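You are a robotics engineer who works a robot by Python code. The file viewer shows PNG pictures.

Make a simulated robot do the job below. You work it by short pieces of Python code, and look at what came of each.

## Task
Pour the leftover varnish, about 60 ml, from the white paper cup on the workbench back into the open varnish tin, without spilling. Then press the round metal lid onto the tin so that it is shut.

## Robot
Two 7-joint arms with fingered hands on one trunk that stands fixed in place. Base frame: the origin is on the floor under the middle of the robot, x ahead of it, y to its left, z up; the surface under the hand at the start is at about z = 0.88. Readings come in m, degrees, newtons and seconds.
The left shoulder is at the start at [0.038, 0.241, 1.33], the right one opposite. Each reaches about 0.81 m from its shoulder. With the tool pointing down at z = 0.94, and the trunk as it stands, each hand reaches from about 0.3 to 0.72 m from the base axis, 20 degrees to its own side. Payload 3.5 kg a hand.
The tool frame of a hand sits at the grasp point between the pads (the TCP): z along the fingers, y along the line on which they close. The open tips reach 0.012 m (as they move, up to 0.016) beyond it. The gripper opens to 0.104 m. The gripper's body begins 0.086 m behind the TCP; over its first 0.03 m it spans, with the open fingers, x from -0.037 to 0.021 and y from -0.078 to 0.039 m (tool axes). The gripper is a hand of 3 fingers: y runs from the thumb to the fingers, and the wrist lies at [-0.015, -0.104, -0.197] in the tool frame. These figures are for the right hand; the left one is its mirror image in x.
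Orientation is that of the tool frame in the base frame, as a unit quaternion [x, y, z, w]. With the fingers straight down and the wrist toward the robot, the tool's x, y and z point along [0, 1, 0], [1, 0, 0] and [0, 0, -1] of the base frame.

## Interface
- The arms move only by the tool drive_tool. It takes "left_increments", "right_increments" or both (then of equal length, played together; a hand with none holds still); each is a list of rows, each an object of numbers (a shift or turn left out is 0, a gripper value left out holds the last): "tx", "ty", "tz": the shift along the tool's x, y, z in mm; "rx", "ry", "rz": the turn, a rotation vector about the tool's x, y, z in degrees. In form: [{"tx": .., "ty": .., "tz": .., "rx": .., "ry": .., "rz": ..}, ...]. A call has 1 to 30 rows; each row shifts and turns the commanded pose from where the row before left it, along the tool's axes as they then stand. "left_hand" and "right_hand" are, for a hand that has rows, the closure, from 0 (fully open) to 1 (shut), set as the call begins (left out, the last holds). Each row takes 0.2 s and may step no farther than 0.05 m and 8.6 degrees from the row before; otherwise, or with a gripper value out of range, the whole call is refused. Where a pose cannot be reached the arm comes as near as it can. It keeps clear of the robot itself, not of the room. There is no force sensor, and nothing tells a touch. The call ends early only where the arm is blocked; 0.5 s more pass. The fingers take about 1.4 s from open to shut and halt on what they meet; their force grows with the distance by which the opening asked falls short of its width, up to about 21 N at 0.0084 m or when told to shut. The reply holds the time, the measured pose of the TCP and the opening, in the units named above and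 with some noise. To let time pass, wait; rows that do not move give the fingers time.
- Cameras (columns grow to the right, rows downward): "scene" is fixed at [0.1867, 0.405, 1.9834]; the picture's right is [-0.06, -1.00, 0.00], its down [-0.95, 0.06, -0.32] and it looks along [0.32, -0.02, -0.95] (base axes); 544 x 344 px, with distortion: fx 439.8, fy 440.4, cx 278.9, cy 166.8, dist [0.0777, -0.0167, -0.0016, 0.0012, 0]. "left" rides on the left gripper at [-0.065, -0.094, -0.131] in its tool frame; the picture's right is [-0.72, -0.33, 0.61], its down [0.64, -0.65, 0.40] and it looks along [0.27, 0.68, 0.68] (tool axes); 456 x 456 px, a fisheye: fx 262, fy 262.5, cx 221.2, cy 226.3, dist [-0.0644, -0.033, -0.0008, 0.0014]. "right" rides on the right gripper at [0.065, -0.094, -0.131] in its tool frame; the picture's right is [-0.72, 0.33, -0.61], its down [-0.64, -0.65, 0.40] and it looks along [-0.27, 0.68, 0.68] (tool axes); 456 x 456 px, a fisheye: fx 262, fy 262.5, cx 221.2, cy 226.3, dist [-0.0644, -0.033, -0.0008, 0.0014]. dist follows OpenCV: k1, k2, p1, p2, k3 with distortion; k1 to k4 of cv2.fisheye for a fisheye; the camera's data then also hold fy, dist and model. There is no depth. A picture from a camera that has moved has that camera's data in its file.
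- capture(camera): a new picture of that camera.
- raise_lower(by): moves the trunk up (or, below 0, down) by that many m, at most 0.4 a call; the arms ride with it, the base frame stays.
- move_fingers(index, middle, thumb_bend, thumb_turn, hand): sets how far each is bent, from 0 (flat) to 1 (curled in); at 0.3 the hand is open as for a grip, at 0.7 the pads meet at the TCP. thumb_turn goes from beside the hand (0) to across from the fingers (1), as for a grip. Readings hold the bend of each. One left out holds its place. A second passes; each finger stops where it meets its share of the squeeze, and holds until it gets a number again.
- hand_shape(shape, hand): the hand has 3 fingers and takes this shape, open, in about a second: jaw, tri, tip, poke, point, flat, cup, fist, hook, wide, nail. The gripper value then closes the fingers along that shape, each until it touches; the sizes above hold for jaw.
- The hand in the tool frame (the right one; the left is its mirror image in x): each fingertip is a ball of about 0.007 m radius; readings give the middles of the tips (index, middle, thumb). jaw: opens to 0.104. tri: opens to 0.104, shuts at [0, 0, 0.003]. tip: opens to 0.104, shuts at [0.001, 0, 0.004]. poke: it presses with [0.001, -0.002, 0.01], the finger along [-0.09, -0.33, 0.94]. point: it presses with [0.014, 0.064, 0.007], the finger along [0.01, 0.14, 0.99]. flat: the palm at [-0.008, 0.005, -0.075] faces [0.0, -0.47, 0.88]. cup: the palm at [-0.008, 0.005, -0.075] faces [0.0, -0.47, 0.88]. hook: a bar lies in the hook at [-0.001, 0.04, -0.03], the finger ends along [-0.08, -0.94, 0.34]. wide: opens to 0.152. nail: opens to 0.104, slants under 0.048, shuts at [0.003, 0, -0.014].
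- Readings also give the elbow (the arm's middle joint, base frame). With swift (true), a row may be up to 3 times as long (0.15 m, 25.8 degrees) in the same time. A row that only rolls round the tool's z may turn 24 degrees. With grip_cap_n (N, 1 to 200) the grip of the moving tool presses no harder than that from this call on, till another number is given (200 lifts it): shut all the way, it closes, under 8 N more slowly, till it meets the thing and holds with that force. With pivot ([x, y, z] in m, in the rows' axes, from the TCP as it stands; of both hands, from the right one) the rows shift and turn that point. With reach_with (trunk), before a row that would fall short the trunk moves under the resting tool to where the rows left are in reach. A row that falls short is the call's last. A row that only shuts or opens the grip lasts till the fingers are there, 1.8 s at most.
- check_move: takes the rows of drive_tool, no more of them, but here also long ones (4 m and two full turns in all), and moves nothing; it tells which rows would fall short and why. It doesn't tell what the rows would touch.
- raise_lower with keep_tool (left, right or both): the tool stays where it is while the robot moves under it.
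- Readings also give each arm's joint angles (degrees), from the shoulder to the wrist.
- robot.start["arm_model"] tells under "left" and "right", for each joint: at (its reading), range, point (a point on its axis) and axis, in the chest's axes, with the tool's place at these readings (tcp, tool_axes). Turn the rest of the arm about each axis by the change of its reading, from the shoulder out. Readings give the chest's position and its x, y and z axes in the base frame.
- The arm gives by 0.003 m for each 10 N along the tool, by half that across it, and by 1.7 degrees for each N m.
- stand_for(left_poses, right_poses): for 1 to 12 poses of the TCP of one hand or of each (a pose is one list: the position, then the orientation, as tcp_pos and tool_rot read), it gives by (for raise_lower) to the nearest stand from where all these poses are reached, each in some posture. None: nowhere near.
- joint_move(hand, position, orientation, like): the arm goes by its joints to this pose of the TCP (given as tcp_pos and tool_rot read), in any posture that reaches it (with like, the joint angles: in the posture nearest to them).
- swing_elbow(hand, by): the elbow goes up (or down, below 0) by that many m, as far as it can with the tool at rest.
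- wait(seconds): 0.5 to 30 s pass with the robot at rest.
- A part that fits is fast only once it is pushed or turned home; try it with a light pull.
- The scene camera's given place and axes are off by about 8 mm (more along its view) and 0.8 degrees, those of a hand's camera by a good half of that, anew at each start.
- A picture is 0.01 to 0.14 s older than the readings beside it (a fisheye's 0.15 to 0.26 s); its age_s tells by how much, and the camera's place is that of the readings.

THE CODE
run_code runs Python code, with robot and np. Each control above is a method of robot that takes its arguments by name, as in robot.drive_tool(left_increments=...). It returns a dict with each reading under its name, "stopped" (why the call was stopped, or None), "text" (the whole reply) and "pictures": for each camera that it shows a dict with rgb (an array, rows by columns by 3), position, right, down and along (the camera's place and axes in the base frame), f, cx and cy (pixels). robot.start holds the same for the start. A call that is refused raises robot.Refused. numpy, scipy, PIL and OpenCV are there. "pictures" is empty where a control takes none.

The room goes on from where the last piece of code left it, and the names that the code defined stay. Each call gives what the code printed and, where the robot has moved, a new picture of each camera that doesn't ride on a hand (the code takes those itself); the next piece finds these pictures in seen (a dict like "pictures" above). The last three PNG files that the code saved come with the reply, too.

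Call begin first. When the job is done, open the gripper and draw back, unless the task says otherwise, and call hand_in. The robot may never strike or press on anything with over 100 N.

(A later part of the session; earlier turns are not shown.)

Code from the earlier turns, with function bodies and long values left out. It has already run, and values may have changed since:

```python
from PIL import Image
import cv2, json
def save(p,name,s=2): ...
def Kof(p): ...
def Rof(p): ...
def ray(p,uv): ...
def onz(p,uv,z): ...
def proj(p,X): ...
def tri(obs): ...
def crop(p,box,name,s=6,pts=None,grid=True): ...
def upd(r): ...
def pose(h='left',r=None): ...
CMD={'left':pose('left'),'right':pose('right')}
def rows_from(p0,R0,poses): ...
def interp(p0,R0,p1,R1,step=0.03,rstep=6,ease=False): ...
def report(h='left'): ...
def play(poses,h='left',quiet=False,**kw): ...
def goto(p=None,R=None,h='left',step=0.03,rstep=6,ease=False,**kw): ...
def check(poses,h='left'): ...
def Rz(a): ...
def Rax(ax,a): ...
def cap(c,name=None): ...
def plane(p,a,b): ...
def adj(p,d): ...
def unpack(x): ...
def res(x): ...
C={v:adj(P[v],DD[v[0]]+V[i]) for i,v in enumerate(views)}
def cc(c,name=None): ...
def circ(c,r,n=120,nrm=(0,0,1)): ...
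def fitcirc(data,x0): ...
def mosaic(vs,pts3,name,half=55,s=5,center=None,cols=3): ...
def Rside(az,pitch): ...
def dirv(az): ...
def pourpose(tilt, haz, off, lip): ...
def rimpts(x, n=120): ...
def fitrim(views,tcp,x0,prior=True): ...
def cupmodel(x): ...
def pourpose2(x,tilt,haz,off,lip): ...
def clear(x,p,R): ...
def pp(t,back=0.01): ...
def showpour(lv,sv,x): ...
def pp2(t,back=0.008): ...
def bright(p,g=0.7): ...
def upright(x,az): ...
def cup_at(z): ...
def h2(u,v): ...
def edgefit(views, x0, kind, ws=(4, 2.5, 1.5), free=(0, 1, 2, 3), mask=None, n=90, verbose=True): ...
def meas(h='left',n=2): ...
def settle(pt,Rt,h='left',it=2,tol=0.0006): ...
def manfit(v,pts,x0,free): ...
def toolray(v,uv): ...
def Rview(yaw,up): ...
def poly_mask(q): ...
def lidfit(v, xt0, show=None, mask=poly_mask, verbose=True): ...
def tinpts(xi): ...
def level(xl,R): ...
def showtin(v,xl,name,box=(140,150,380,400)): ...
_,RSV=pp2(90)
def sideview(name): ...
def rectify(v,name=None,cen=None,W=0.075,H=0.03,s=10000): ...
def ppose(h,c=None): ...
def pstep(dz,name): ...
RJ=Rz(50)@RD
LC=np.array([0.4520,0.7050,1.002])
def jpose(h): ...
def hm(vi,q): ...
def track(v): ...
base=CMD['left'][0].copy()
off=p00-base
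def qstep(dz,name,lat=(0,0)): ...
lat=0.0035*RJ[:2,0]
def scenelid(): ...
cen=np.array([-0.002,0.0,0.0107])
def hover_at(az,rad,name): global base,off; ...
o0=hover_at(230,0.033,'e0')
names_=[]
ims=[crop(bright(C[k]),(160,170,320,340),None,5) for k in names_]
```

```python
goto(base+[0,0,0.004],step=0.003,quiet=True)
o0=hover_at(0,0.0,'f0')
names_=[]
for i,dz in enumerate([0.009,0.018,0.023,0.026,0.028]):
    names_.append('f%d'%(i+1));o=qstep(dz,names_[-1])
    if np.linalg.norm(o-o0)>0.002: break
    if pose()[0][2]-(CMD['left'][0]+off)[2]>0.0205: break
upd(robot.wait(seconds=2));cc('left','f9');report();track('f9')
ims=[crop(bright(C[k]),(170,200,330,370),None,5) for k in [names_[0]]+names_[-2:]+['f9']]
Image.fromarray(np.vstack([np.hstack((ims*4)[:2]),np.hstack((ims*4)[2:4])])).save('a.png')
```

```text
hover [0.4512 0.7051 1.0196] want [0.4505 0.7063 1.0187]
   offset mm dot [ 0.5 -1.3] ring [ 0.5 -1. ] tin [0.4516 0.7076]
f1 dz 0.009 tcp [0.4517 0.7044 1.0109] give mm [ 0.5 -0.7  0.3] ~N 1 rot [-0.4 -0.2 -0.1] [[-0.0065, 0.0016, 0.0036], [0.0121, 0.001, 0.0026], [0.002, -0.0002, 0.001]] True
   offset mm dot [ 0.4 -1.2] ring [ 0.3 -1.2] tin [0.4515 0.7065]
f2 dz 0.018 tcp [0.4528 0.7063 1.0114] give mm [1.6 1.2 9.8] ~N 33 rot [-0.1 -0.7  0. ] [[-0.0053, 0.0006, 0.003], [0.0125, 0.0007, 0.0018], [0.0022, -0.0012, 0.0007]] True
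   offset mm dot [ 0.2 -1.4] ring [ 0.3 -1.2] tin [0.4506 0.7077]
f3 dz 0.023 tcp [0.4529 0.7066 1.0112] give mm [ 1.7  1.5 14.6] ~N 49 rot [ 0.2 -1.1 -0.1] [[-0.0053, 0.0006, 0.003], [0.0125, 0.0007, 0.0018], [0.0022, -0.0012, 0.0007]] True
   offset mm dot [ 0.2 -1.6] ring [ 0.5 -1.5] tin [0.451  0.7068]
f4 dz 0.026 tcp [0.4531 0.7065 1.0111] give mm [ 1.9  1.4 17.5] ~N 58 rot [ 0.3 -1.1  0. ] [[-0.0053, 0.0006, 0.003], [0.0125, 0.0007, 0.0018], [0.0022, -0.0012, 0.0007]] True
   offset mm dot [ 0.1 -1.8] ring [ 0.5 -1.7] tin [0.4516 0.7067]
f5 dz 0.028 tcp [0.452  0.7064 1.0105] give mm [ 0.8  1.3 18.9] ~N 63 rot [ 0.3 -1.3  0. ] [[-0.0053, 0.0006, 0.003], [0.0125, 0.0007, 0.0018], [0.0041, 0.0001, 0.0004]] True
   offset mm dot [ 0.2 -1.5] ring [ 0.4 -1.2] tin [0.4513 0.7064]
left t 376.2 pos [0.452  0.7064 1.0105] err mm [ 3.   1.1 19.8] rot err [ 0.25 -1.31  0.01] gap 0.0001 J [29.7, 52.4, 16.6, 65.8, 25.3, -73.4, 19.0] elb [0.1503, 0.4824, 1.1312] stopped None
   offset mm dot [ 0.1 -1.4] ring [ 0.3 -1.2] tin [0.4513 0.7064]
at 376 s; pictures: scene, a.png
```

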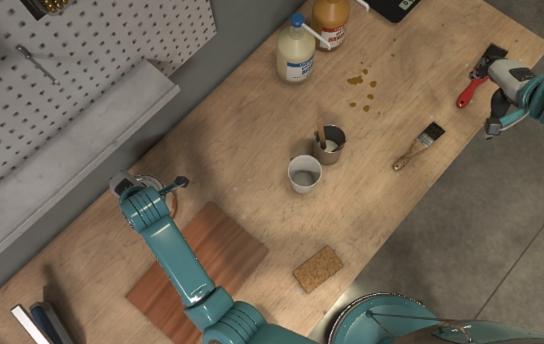

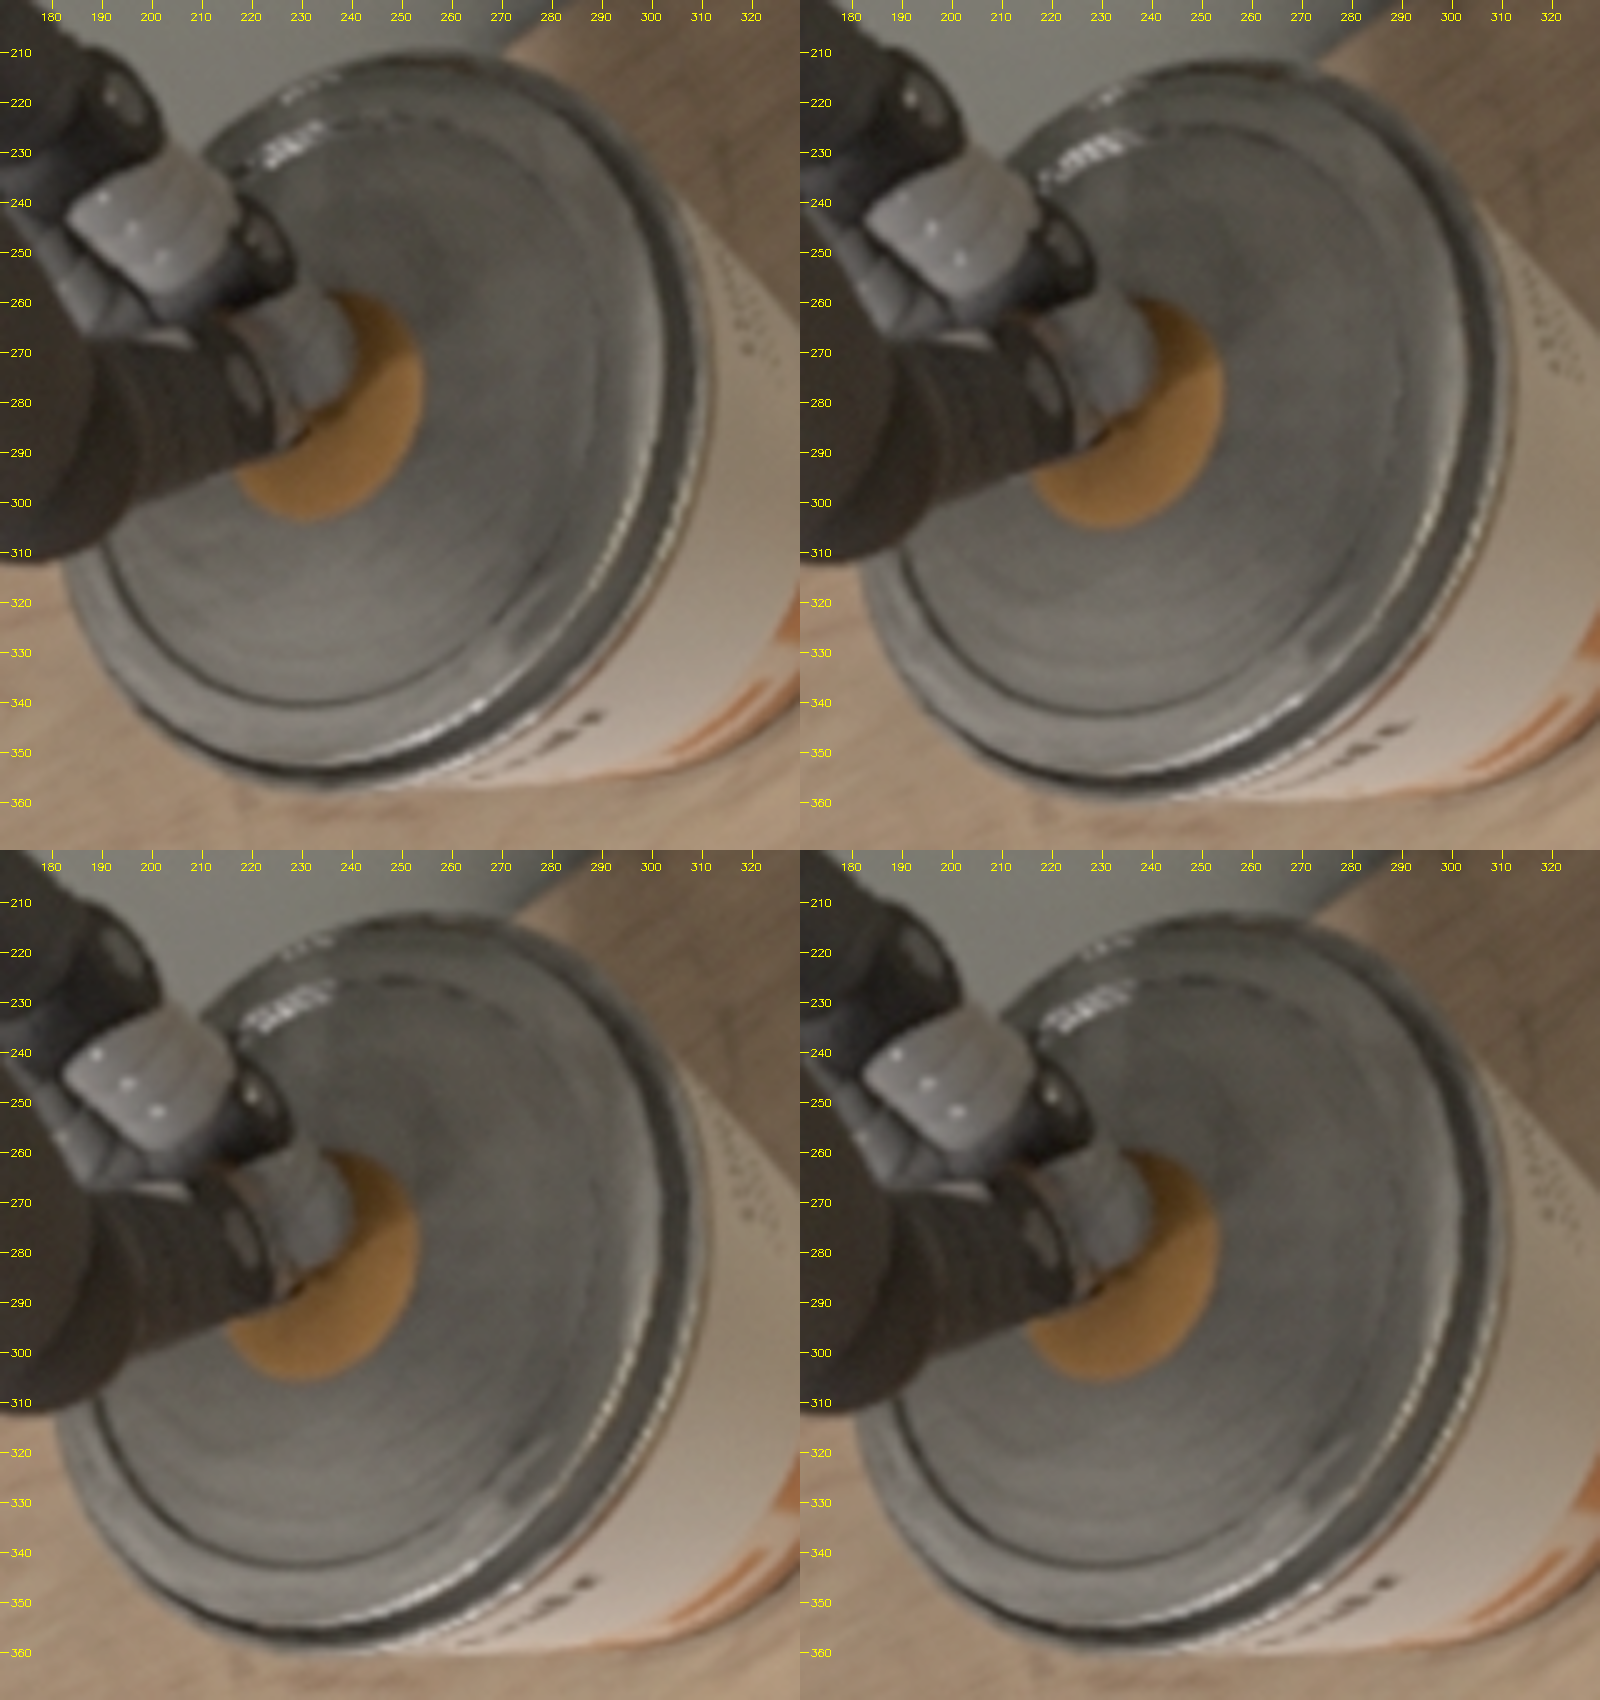

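```python
goto(base+[0,0,0.004],step=0.003)
ims=[]
for k in ['p3','p4','p5','p6','p7','p8']:
    ims.append(crop(bright(C[k],0.6),(190,212,320,362),None,5))
Image.fromarray(np.vstack([np.hstack(ims[:3]),np.hstack(ims[3:])])).save('a.png')
def pm(q):
    hid=np.array([[0,150],[145,170],[200,225],[228,255],[238,275],[228,288],[226,300],[206,325],[200,345],[0,350]],np.float32)
    return np.array([cv2.pointPolygonTest(hid,(float(a),float(b_)),True)<-2 for a,b_ in q])
for k in ['p0','p2','p3','p4','p5','p6','p7','p8','p9']:
    d=edgefit([C[k]],[*LC,0.0161],'dot',free=(0,1),ws=(8,4,2),mask=lambda vi,q:pm(q),verbose=False)
    d2=edgefit([C[k]],d,'dot',free=(0,1,2),ws=(2,1.5),mask=lambda vi,q:pm(q),verbose=False)
    print(k,'flat fit',np.round((d[:3]-LC)*1000,1),'free z',np.round((d2[:3]-LC)*1000,1))
```

```text
left t 378.7 pos [0.451  0.7045 1.0233] err mm [ 2.  -0.8  0.6] rot err [-0.55 -0.17  0.01] gap 0.0001 J [31.5, 53.4, 15.8, 66.6, 25.6, -76.9, 18.9] elb [0.1503, 0.4872, 1.1375] stopped None
p0 flat fit [-0.   1.1  0. ] free z [ 0.2  1.7 -0.6]
p2 flat fit [0.8 1.1 0. ] free z [ 0.9  1.1 -0.1]
p3 flat fit [0.3 0.7 0. ] free z [ 0.4  0.9 -0.2]
p4 flat fit [0.5 2.8 0. ] free z [ 0.5  2.9 -0.1]
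p5 flat fit [3.7 5.1 0. ] free z [ 4.5  6.8 -1.3]
p6 flat fit [2.4 5.6 0. ] free z [ 2.5  5.9 -0.2]
p7 flat fit [2.3 3.8 0. ] free z [ 2.6  4.4 -0.5]
p8 flat fit [-0.6 -0.7  0. ] free z [-0.   0.5 -1. ]
p9 flat fit [-1.   1.3  0. ] free z [-1.3  0.6  0.7]
at 379 s; pictures: scene, a.png
```

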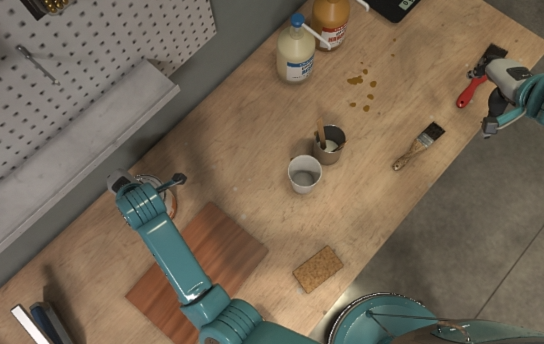

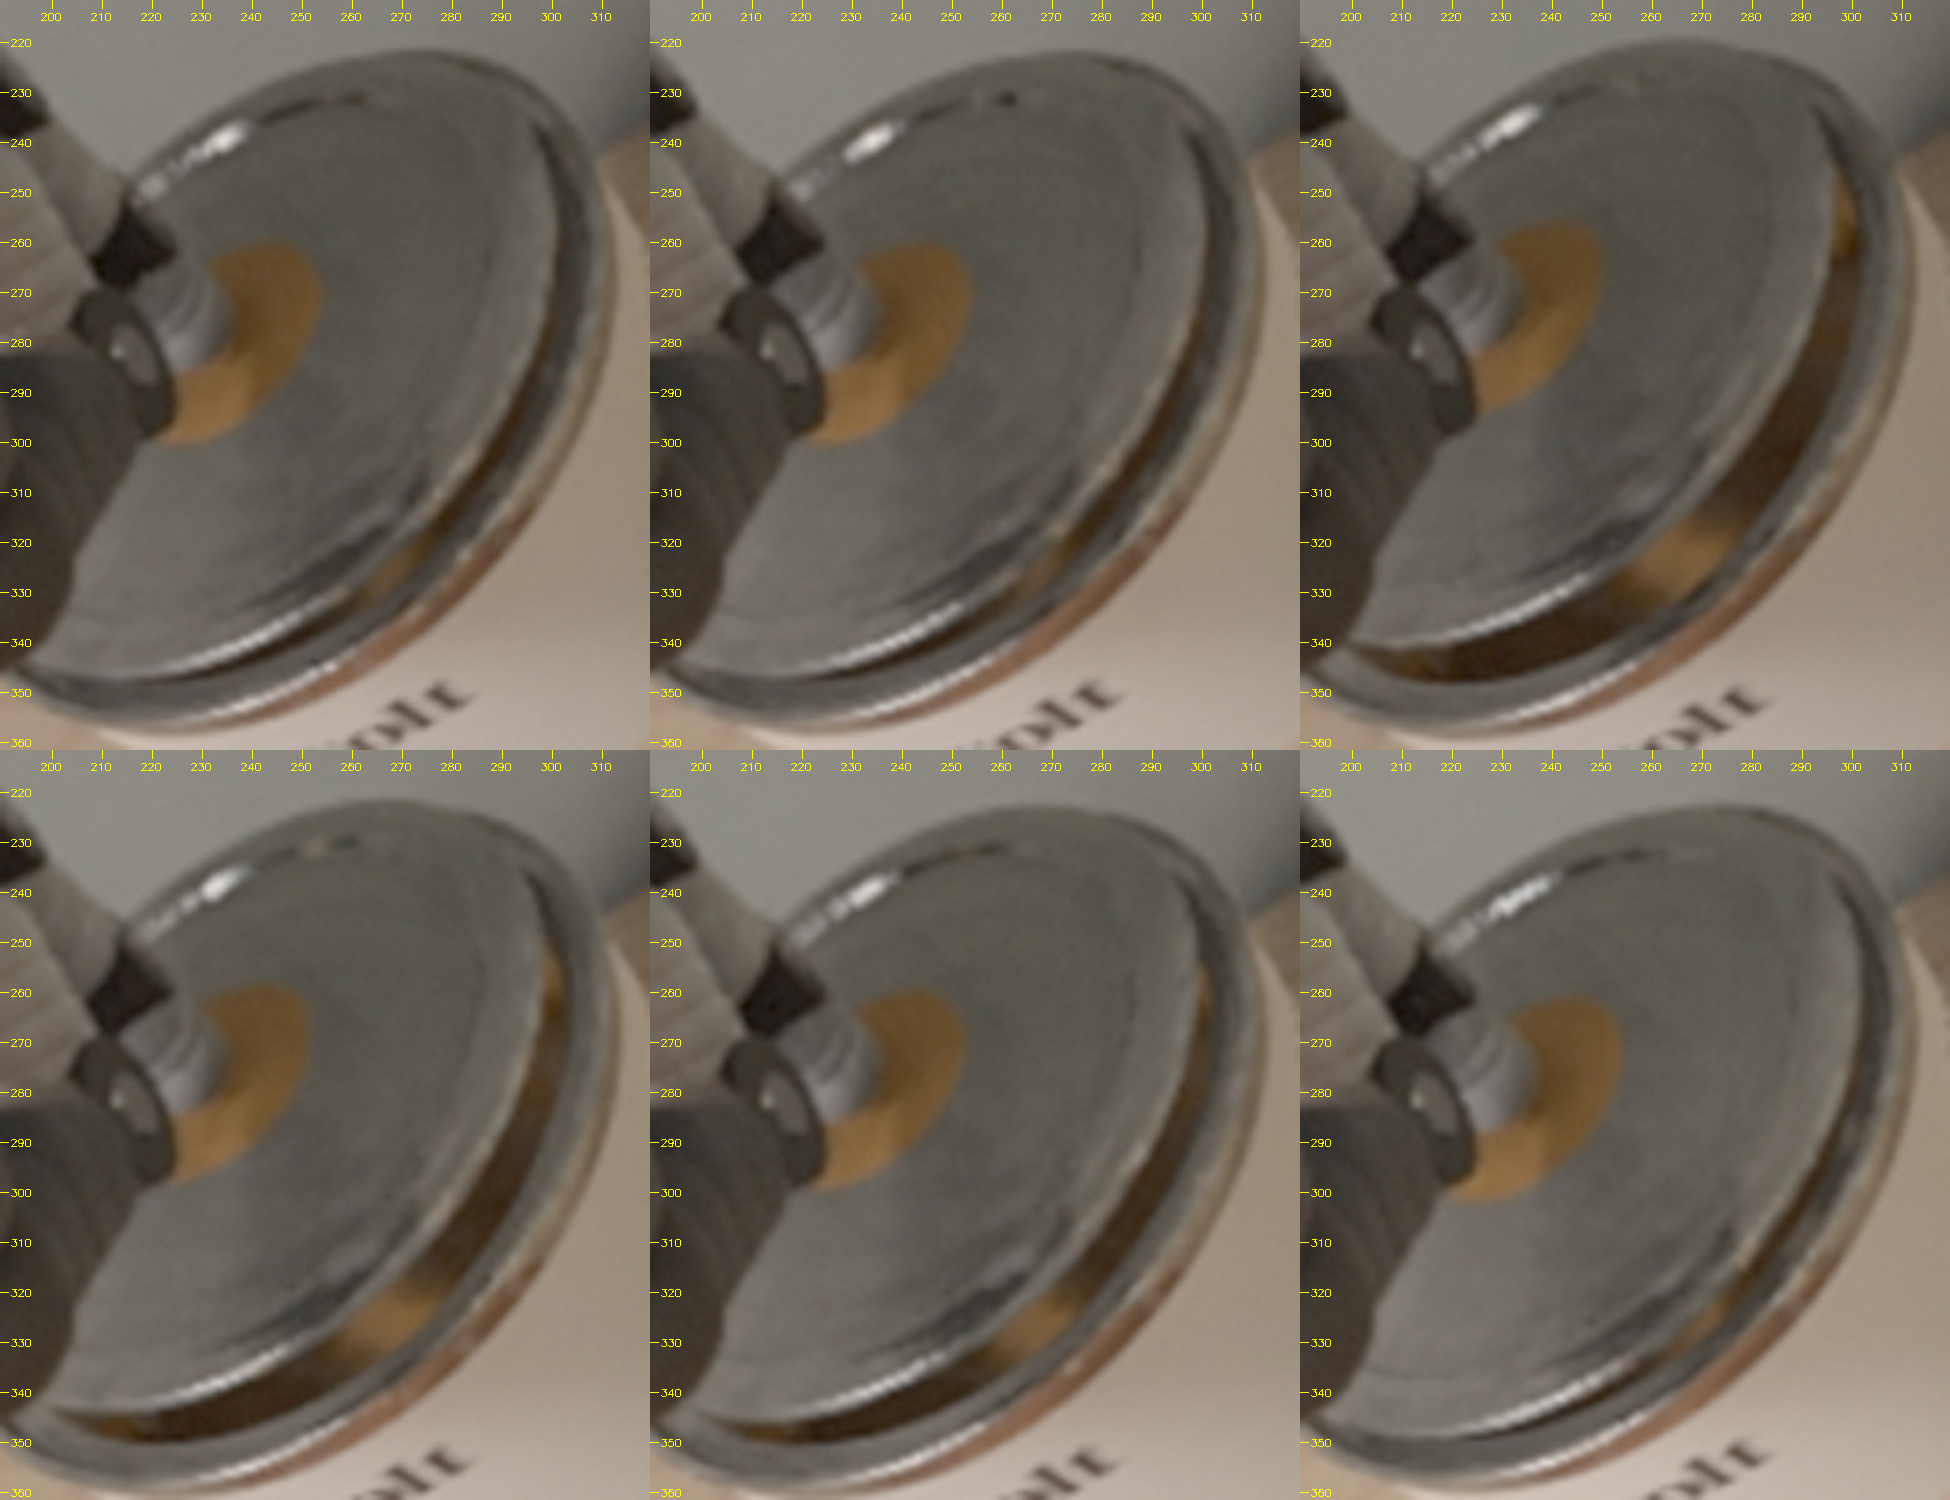

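```python
qstep(0.0105,'g0')
for i,s in enumerate([0.003,0.006,0.008]):
    o=qstep(0.0105,'g%d'%(i+1),-s*RJ[:2,1])
    if np.linalg.norm(o-o0)>0.0025: break
ks=[k for k in ['g0','g1','g2','g3'] if k in C]
ims=[crop(bright(C[k]),(160,190,330,370),None,5) for k in ks]
Image.fromarray(np.vstack([np.hstack((ims*4)[:2]),np.hstack((ims*4)[2:4])])).save('a.png')
```

```text
g0 dz 0.0105 tcp [0.4517 0.706  1.011 ] give mm [0.5 0.9 1.9] ~N 6 rot [-0.4 -0.4 -0.1] [[-0.0048, 0.0008, 0.0031], [0.0115, 0.0018, 0.0029], [0.0041, 0.0001, 0.0004]] True
   offset mm dot [ 0.6 -1.4] ring [ 0.5 -1.1] tin [0.4512 0.7066]
g1 dz 0.0105 tcp [0.4508 0.7054 1.011 ] give mm [1.5 2.6 1.9] ~N 6 rot [-0.2 -0.4  0. ] [[-0.0045, 0.0019, 0.0024], [0.0115, 0.0018, 0.0029], [0.0041, 0.0001, 0.0004]] True
   offset mm dot [-0.  -1.6] ring [ 0.4 -1.7] tin [0.4526 0.7073]
g2 dz 0.0105 tcp [0.448  0.7023 1.0118] give mm [0.7 1.8 2.7] ~N 9 rot [-0.2 -0.4  0. ] [[-0.0045, 0.0019, 0.0024], [0.0115, 0.0018, 0.0029], [0.0041, 0.0001, 0.0004]] True
   offset mm dot [-0.2 -1.8] ring [ 0.4 -1.6] tin [0.4513 0.7059]
g3 dz 0.0105 tcp [0.4466 0.6999 1.011 ] give mm [0.5 0.9 1.9] ~N 6 rot [-0.2 -0.4  0. ] [[-0.0045, 0.0019, 0.0024], [0.0115, 0.0018, 0.0029], [0.0041, 0.0001, 0.0004]] True
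   offset mm dot [-0.4 -1.6] ring [ 0.4 -1.9] tin [0.4515 0.7063]
at 386 s; pictures: scene, a.png
```

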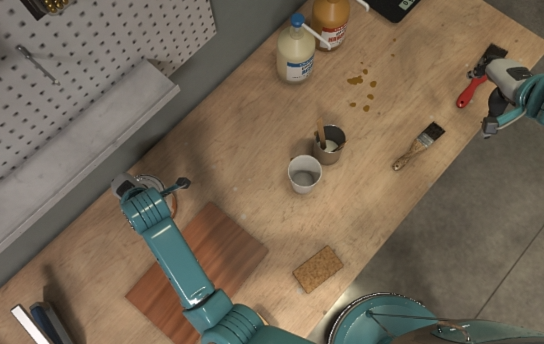

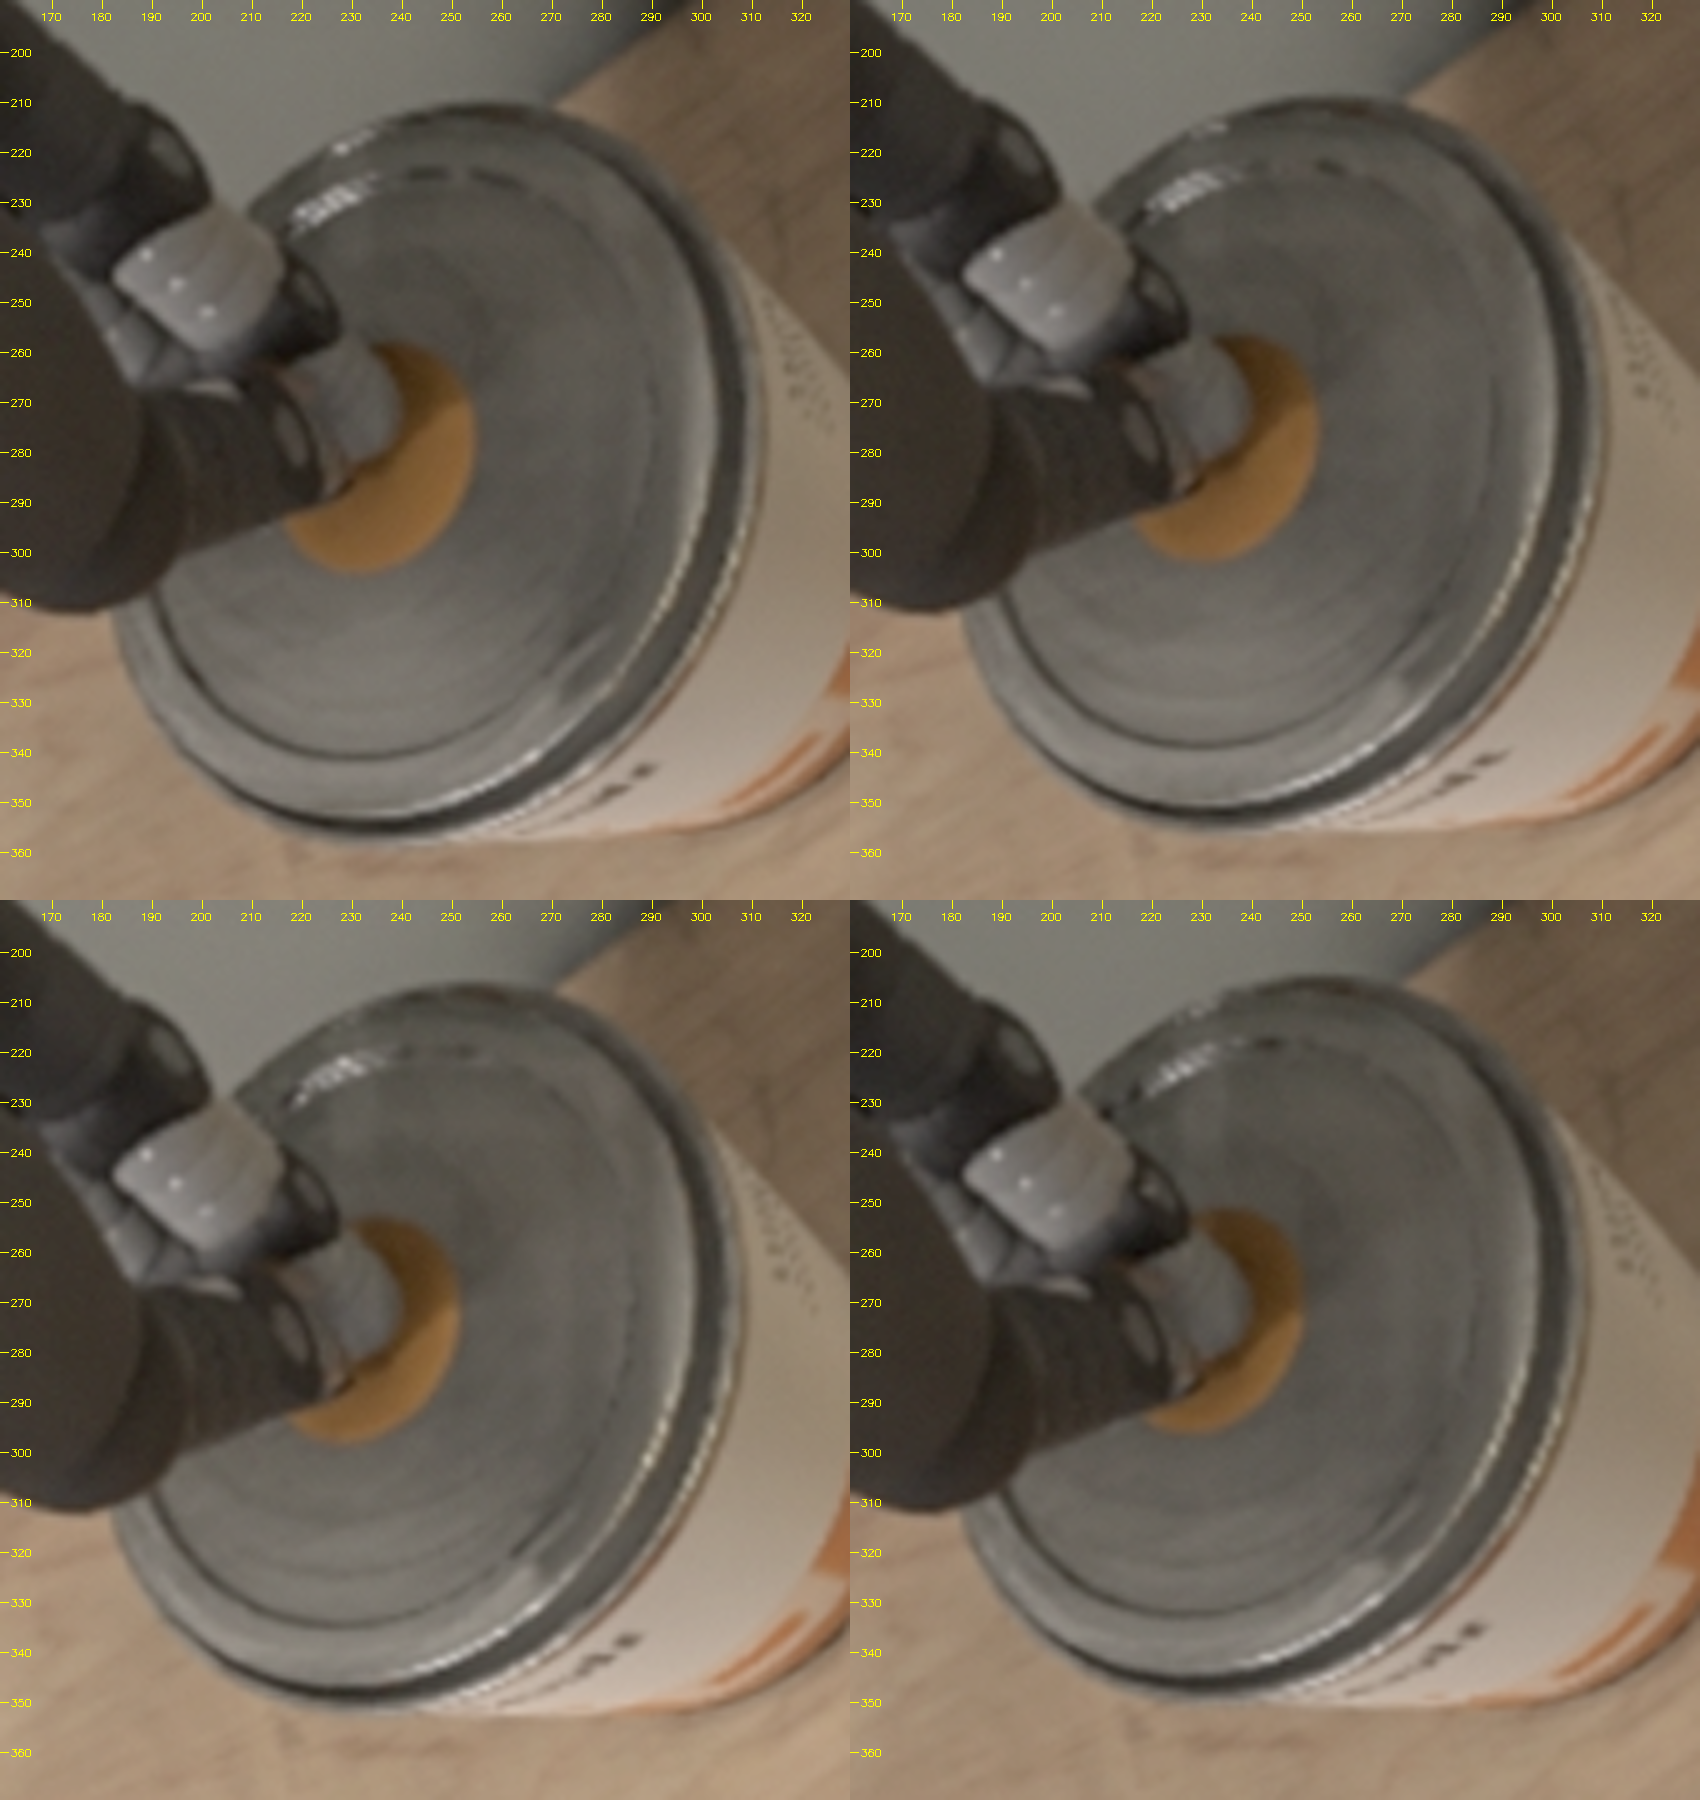

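```python
goto(CMD['left'][0]+[0,0,0.02],step=0.004,quiet=True)
goto(CMD['left'][0]-0.02*RJ[:,1],step=0.01,quiet=True)
r=upd(robot.hand_shape(shape='poke',hand='left'));r=upd(robot.wait(seconds=1));print(r['left_fingertips'])
# calibrate the height by a light touch on the lid
ballp=np.array([-0.002,0.0005,0.003])
def bpose(xy,z): return np.array([xy[0],xy[1],z])-RJ@np.array([ballp[0],ballp[1],0])
pushd=dirv(140)
start=LC-0.066*pushd
goto(bpose(start,1.03)-[.0015,.001,0],RJ,step=0.012,ease=True,quiet=True)
goto(bpose(start,1.008)-[.0015,.001,0],RJ,step=0.004,ease=True,quiet=True)
settle(bpose(start,1.0075),RJ,it=2)
cc('left','h0')
p,R=pose();b_=p+R@ballp
crop(bright(C['h0']),(130,180,330,400),'a.png',5,np.r_[proj(C['h0'],circ(LC,0.0494,60)),proj(C['h0'],np.array([b_-[0,0,s] for s in (0,0.0035,0.007)]))])
```

```text
[[-0.0021, 0.0005, 0.0031], [0.0094, -0.0037, -0.0476], [-0.0057, -0.0026, -0.0415]]
settled [0.4994 0.6632 1.0068] err [-1.3 -0.3 -0.7] [-0.04 -0.11 -0.13]
at 398 s; pictures: scene, a.png
```

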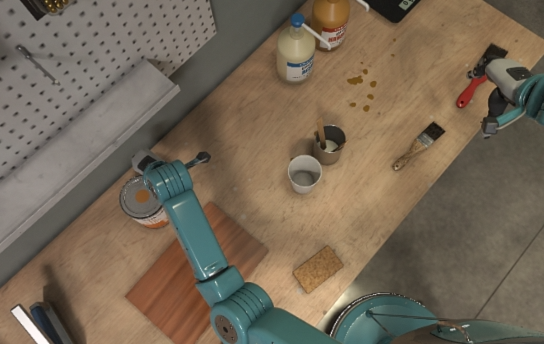

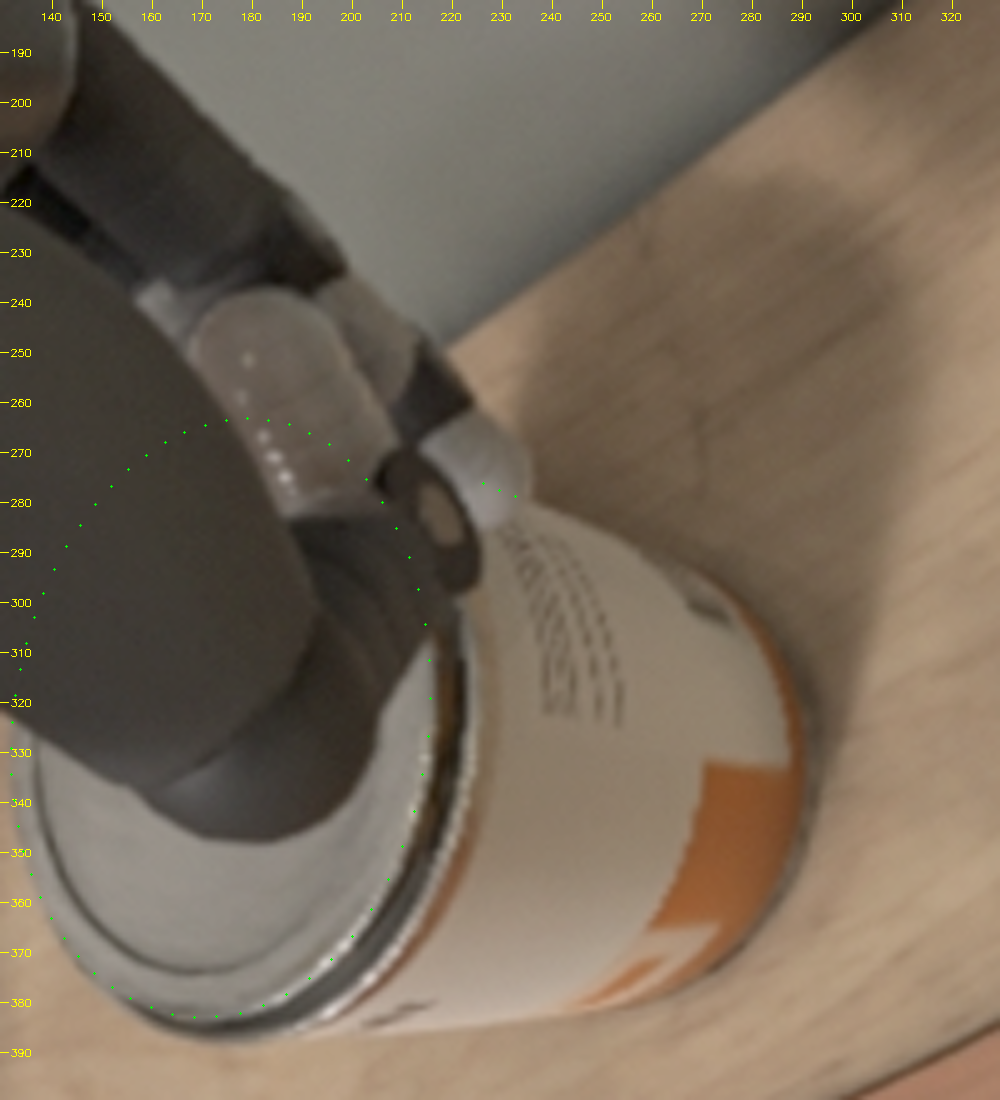

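```python
def scn():
    fr=[cc('scene') for i in range(3)];Sm=dict(fr[0]);Sm['rgb']=np.mean([f['rgb'] for f in fr],0).astype(np.uint8);return Sm
SS=[scn()]
b0=CMD['left'][0]+[0,0,0.0008]
for i,s in enumerate([0.008,0.0105,0.013]):
    goto(b0+s*pushd,step=0.0015,quiet=True);upd(robot.wait(seconds=0.6));p,R=pose()
    print('ball r',np.hypot(*(p+R@ballp-LC)[:2]).round(4),'z',p[2]);cc('left','h%d'%(i+1));SS.append(scn())
    d=edgefit([SS[-1]],[0.452,0.705,1.002,0.015],'dot',free=(0,1),ws=(2.5,1.5,1.2))
top=np.hstack([crop(bright(C['h%d'%i]),(140,270,300,400),None,3) for i in range(4)])
bot=np.hstack([crop(s_,(115,170,175,230),None,8) for s_ in SS])
Image.fromarray(np.vstack([top,bot])).save('a.png')
```

```text
ball r 0.0575 z 1.0058
dot [0.4513 0.7051 1.002  0.015  0.     0.    ] n [70] med 0.09
ball r 0.0564 z 1.0073
dot [0.4511 0.7055 1.002  0.015  0.     0.    ] n [74] med 0.11
ball r 0.0552 z 1.0058
dot [0.4499 0.707  1.002  0.015  0.     0.    ] n [66] med 0.09
at 403 s; pictures: scene, a.png
```

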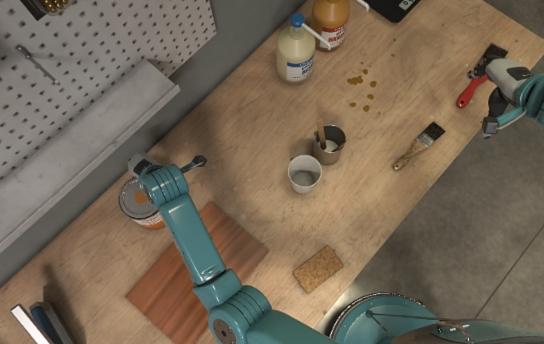

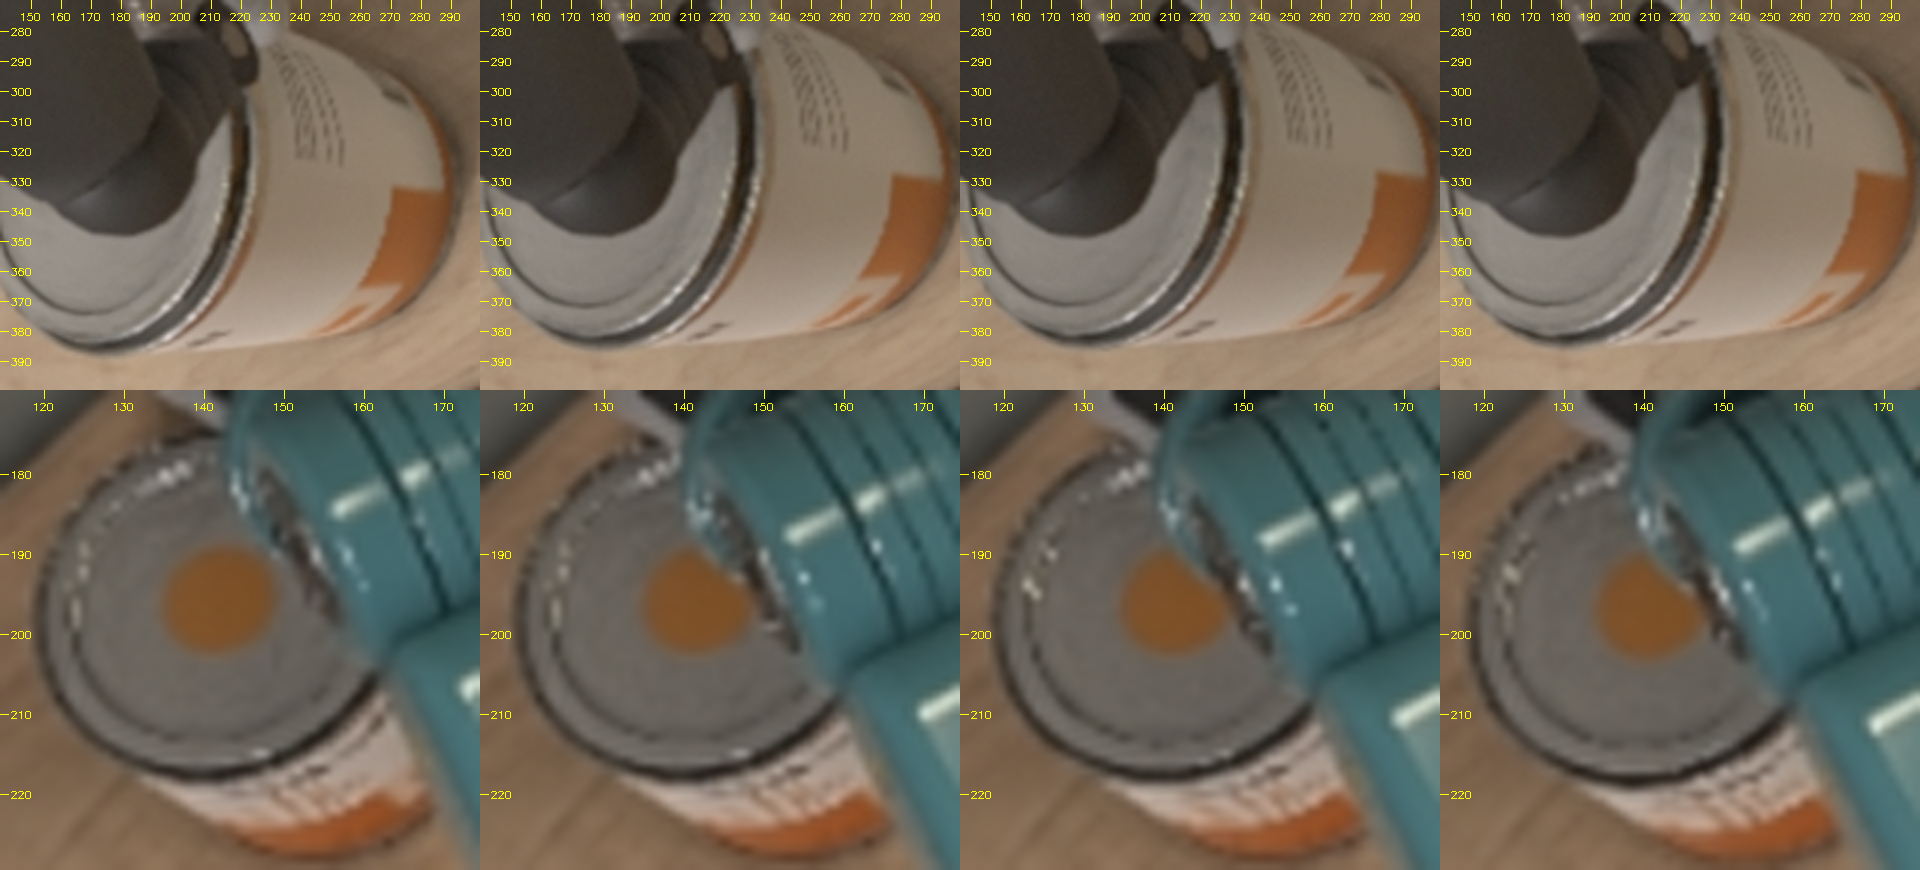

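```python
goto(CMD['left'][0]-0.005*pushd,step=0.002,quiet=True)
goto(CMD['left'][0]+[0,0,0.02],step=0.005,quiet=True)
LC2=np.array([0.4499,0.707,1.002])
start=LC2+0.063*pushd
goto(bpose(start,1.028)-[.0015,.001,0],RJ,step=0.015,ease=True,quiet=True)
goto(bpose(start,1.0095)-[.0015,.001,0],RJ,step=0.004,ease=True,quiet=True)
settle(bpose(start,1.0088),RJ,it=3,tol=0.001)
b0=CMD['left'][0].copy()
cc('left','k0');SS=[scn()]
d=edgefit([SS[-1]],[0.450,0.707,1.002,0.015],'dot',free=(0,1),ws=(2.5,1.5,1.2))
for i,s in enumerate([0.007,0.010,0.013]):
    goto(b0-s*pushd,step=0.0015,quiet=True);upd(robot.wait(seconds=0.6));p,R=pose()
    print('ball r',np.hypot(*(p+R@ballp-LC2)[:2]).round(4),'z',p[2]);cc('left','k%d'%(i+1));SS.append(scn())
    d=edgefit([SS[-1]],[0.451,0.706,1.002,0.015],'dot',free=(0,1),ws=(2.5,1.5,1.2))
top=np.hstack([crop(bright(C['k%d'%i]),(200,150,360,320),None,3) for i in range(4)])
bot=np.hstack([crop(s_,(115,170,175,230),None,8) for s_ in SS])
Image.fromarray(np.vstack([top,bot])).save('a.png')
```

```text
settled [0.3988 0.7484 1.0088] err [-1.  0.  0.] [0.08 0.22 0.01]
dot [0.45   0.7068 1.002  0.015  0.     0.    ] n [90] med 0.1
ball r 0.0576 z 1.0083
dot [0.45   0.7067 1.002  0.015  0.     0.    ] n [90] med 0.1
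ball r 0.055 z 1.0093
dot [0.45   0.7068 1.002  0.015  0.     0.    ] n [90] med 0.1
ball r 0.0524 z 1.0085
dot [0.4511 0.7061 1.002  0.015  0.     0.    ] n [90] med 0.1
at 418 s; pictures: scene, a.png
```

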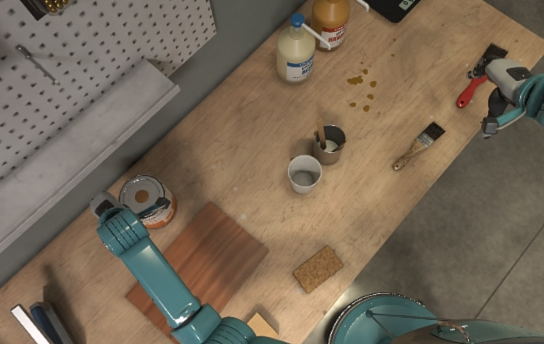

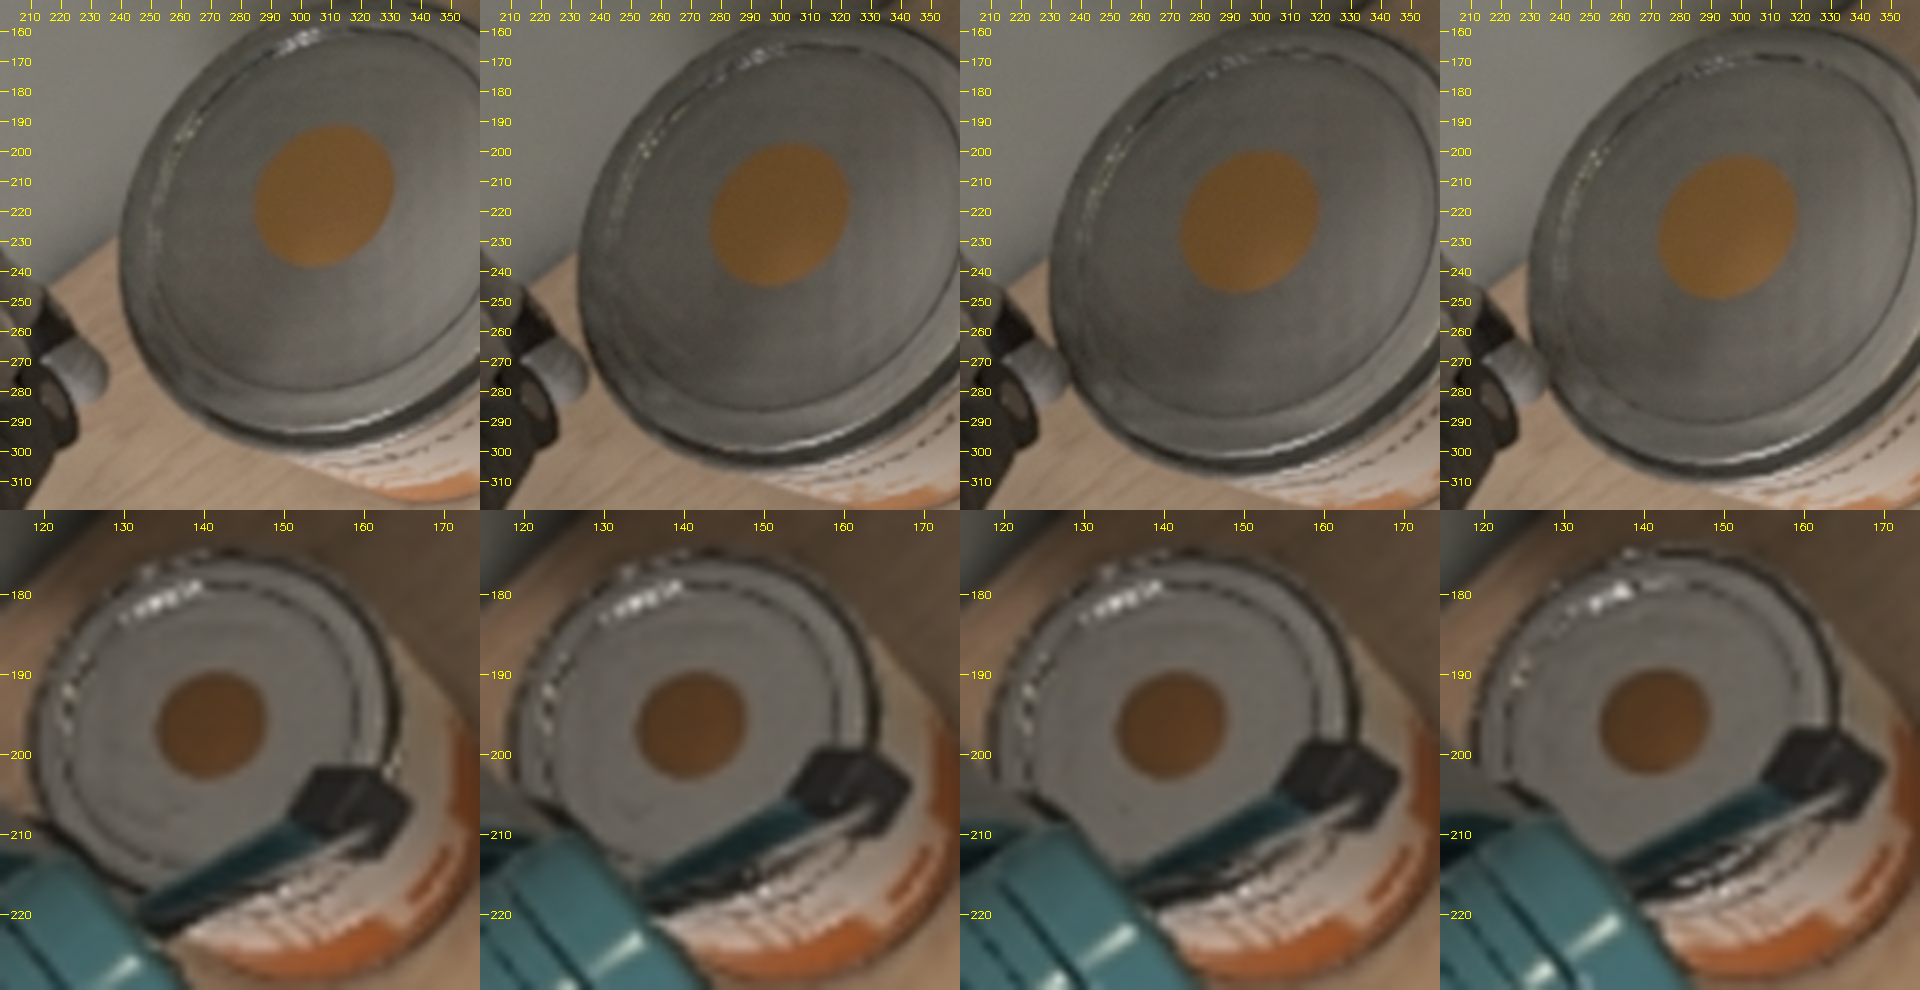

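```python
goto(b0-0.0155*pushd,step=0.0015,quiet=True);upd(robot.wait(seconds=0.6));p,R=pose()
print('ball r',np.hypot(*(p+R@ballp-LC2)[:2]).round(4),'z',p[2]);cc('left','k4');SS.append(scn())
d=edgefit([SS[-1]],[0.452,0.705,1.002,0.015],'dot',free=(0,1),ws=(2.5,1.5,1.2))
for k in ['k0','k1','k2','k3','k4']: print(k);track(k)
def shift(a,b_,box):
    x0,y0,x1,y1=box;A=a['rgb'].astype(np.float32).mean(2);B=b_['rgb'].astype(np.float32).mean(2)
    m=np.zeros(A.shape,np.uint8);m[y0:y1,x0:x1]=1
    W=np.array([[1,0,x0],[0,1,y0]],np.float32)
    _,W=cv2.findTransformECC(A[y0:y1,x0:x1].copy(),B,W,cv2.MOTION_TRANSLATION,(3,100,1e-6),None,1);return np.round(W[:,2]-[x0,y0],2)
for i in range(1,5): print(i,'dot px',shift(SS[0],SS[i],(132,187,150,205)),'tin base px',shift(SS[0],SS[i],(150,218,174,231)))
Image.fromarray(np.hstack([crop(bright(C[k]),(205,140,385,330),None,5) for k in ['k2','k4']])).save('a.png')
```

```text
ball r 0.0501 z 1.0094
dot [0.453  0.7042 1.002  0.015  0.     0.    ] n [90] med 0.1
k0
   offset mm dot [-1.  -0.5] ring [-1.1 -0.6] tin [0.4516 0.7083]
k1
   offset mm dot [-2.2 -0.2] ring [-2.1 -0.2] tin [0.452  0.7078]
k2
   offset mm dot [-2.  -0.7] ring [-1.7 -0.4] tin [0.4522 0.7079]
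k3
   offset mm dot [-2.1 -0.4] ring [-2.1 -0.3] tin [0.4527 0.7075]
k4
   offset mm dot [-0.7 -0.7] ring [-0.8 -0.7] tin [0.4543 0.7067]
1 dot px [-0.05 -0.  ] tin base px [ 0.02 -0.02]
2 dot px [-0.06  0.02] tin base px [ 0.05 -0.02]
3 dot px [ 0.3  -0.48] tin base px [ 0.25 -0.3 ]
4 dot px [ 1.07 -1.28] tin base px [ 0.79 -0.97]
at 419 s; pictures: scene, a.png
```

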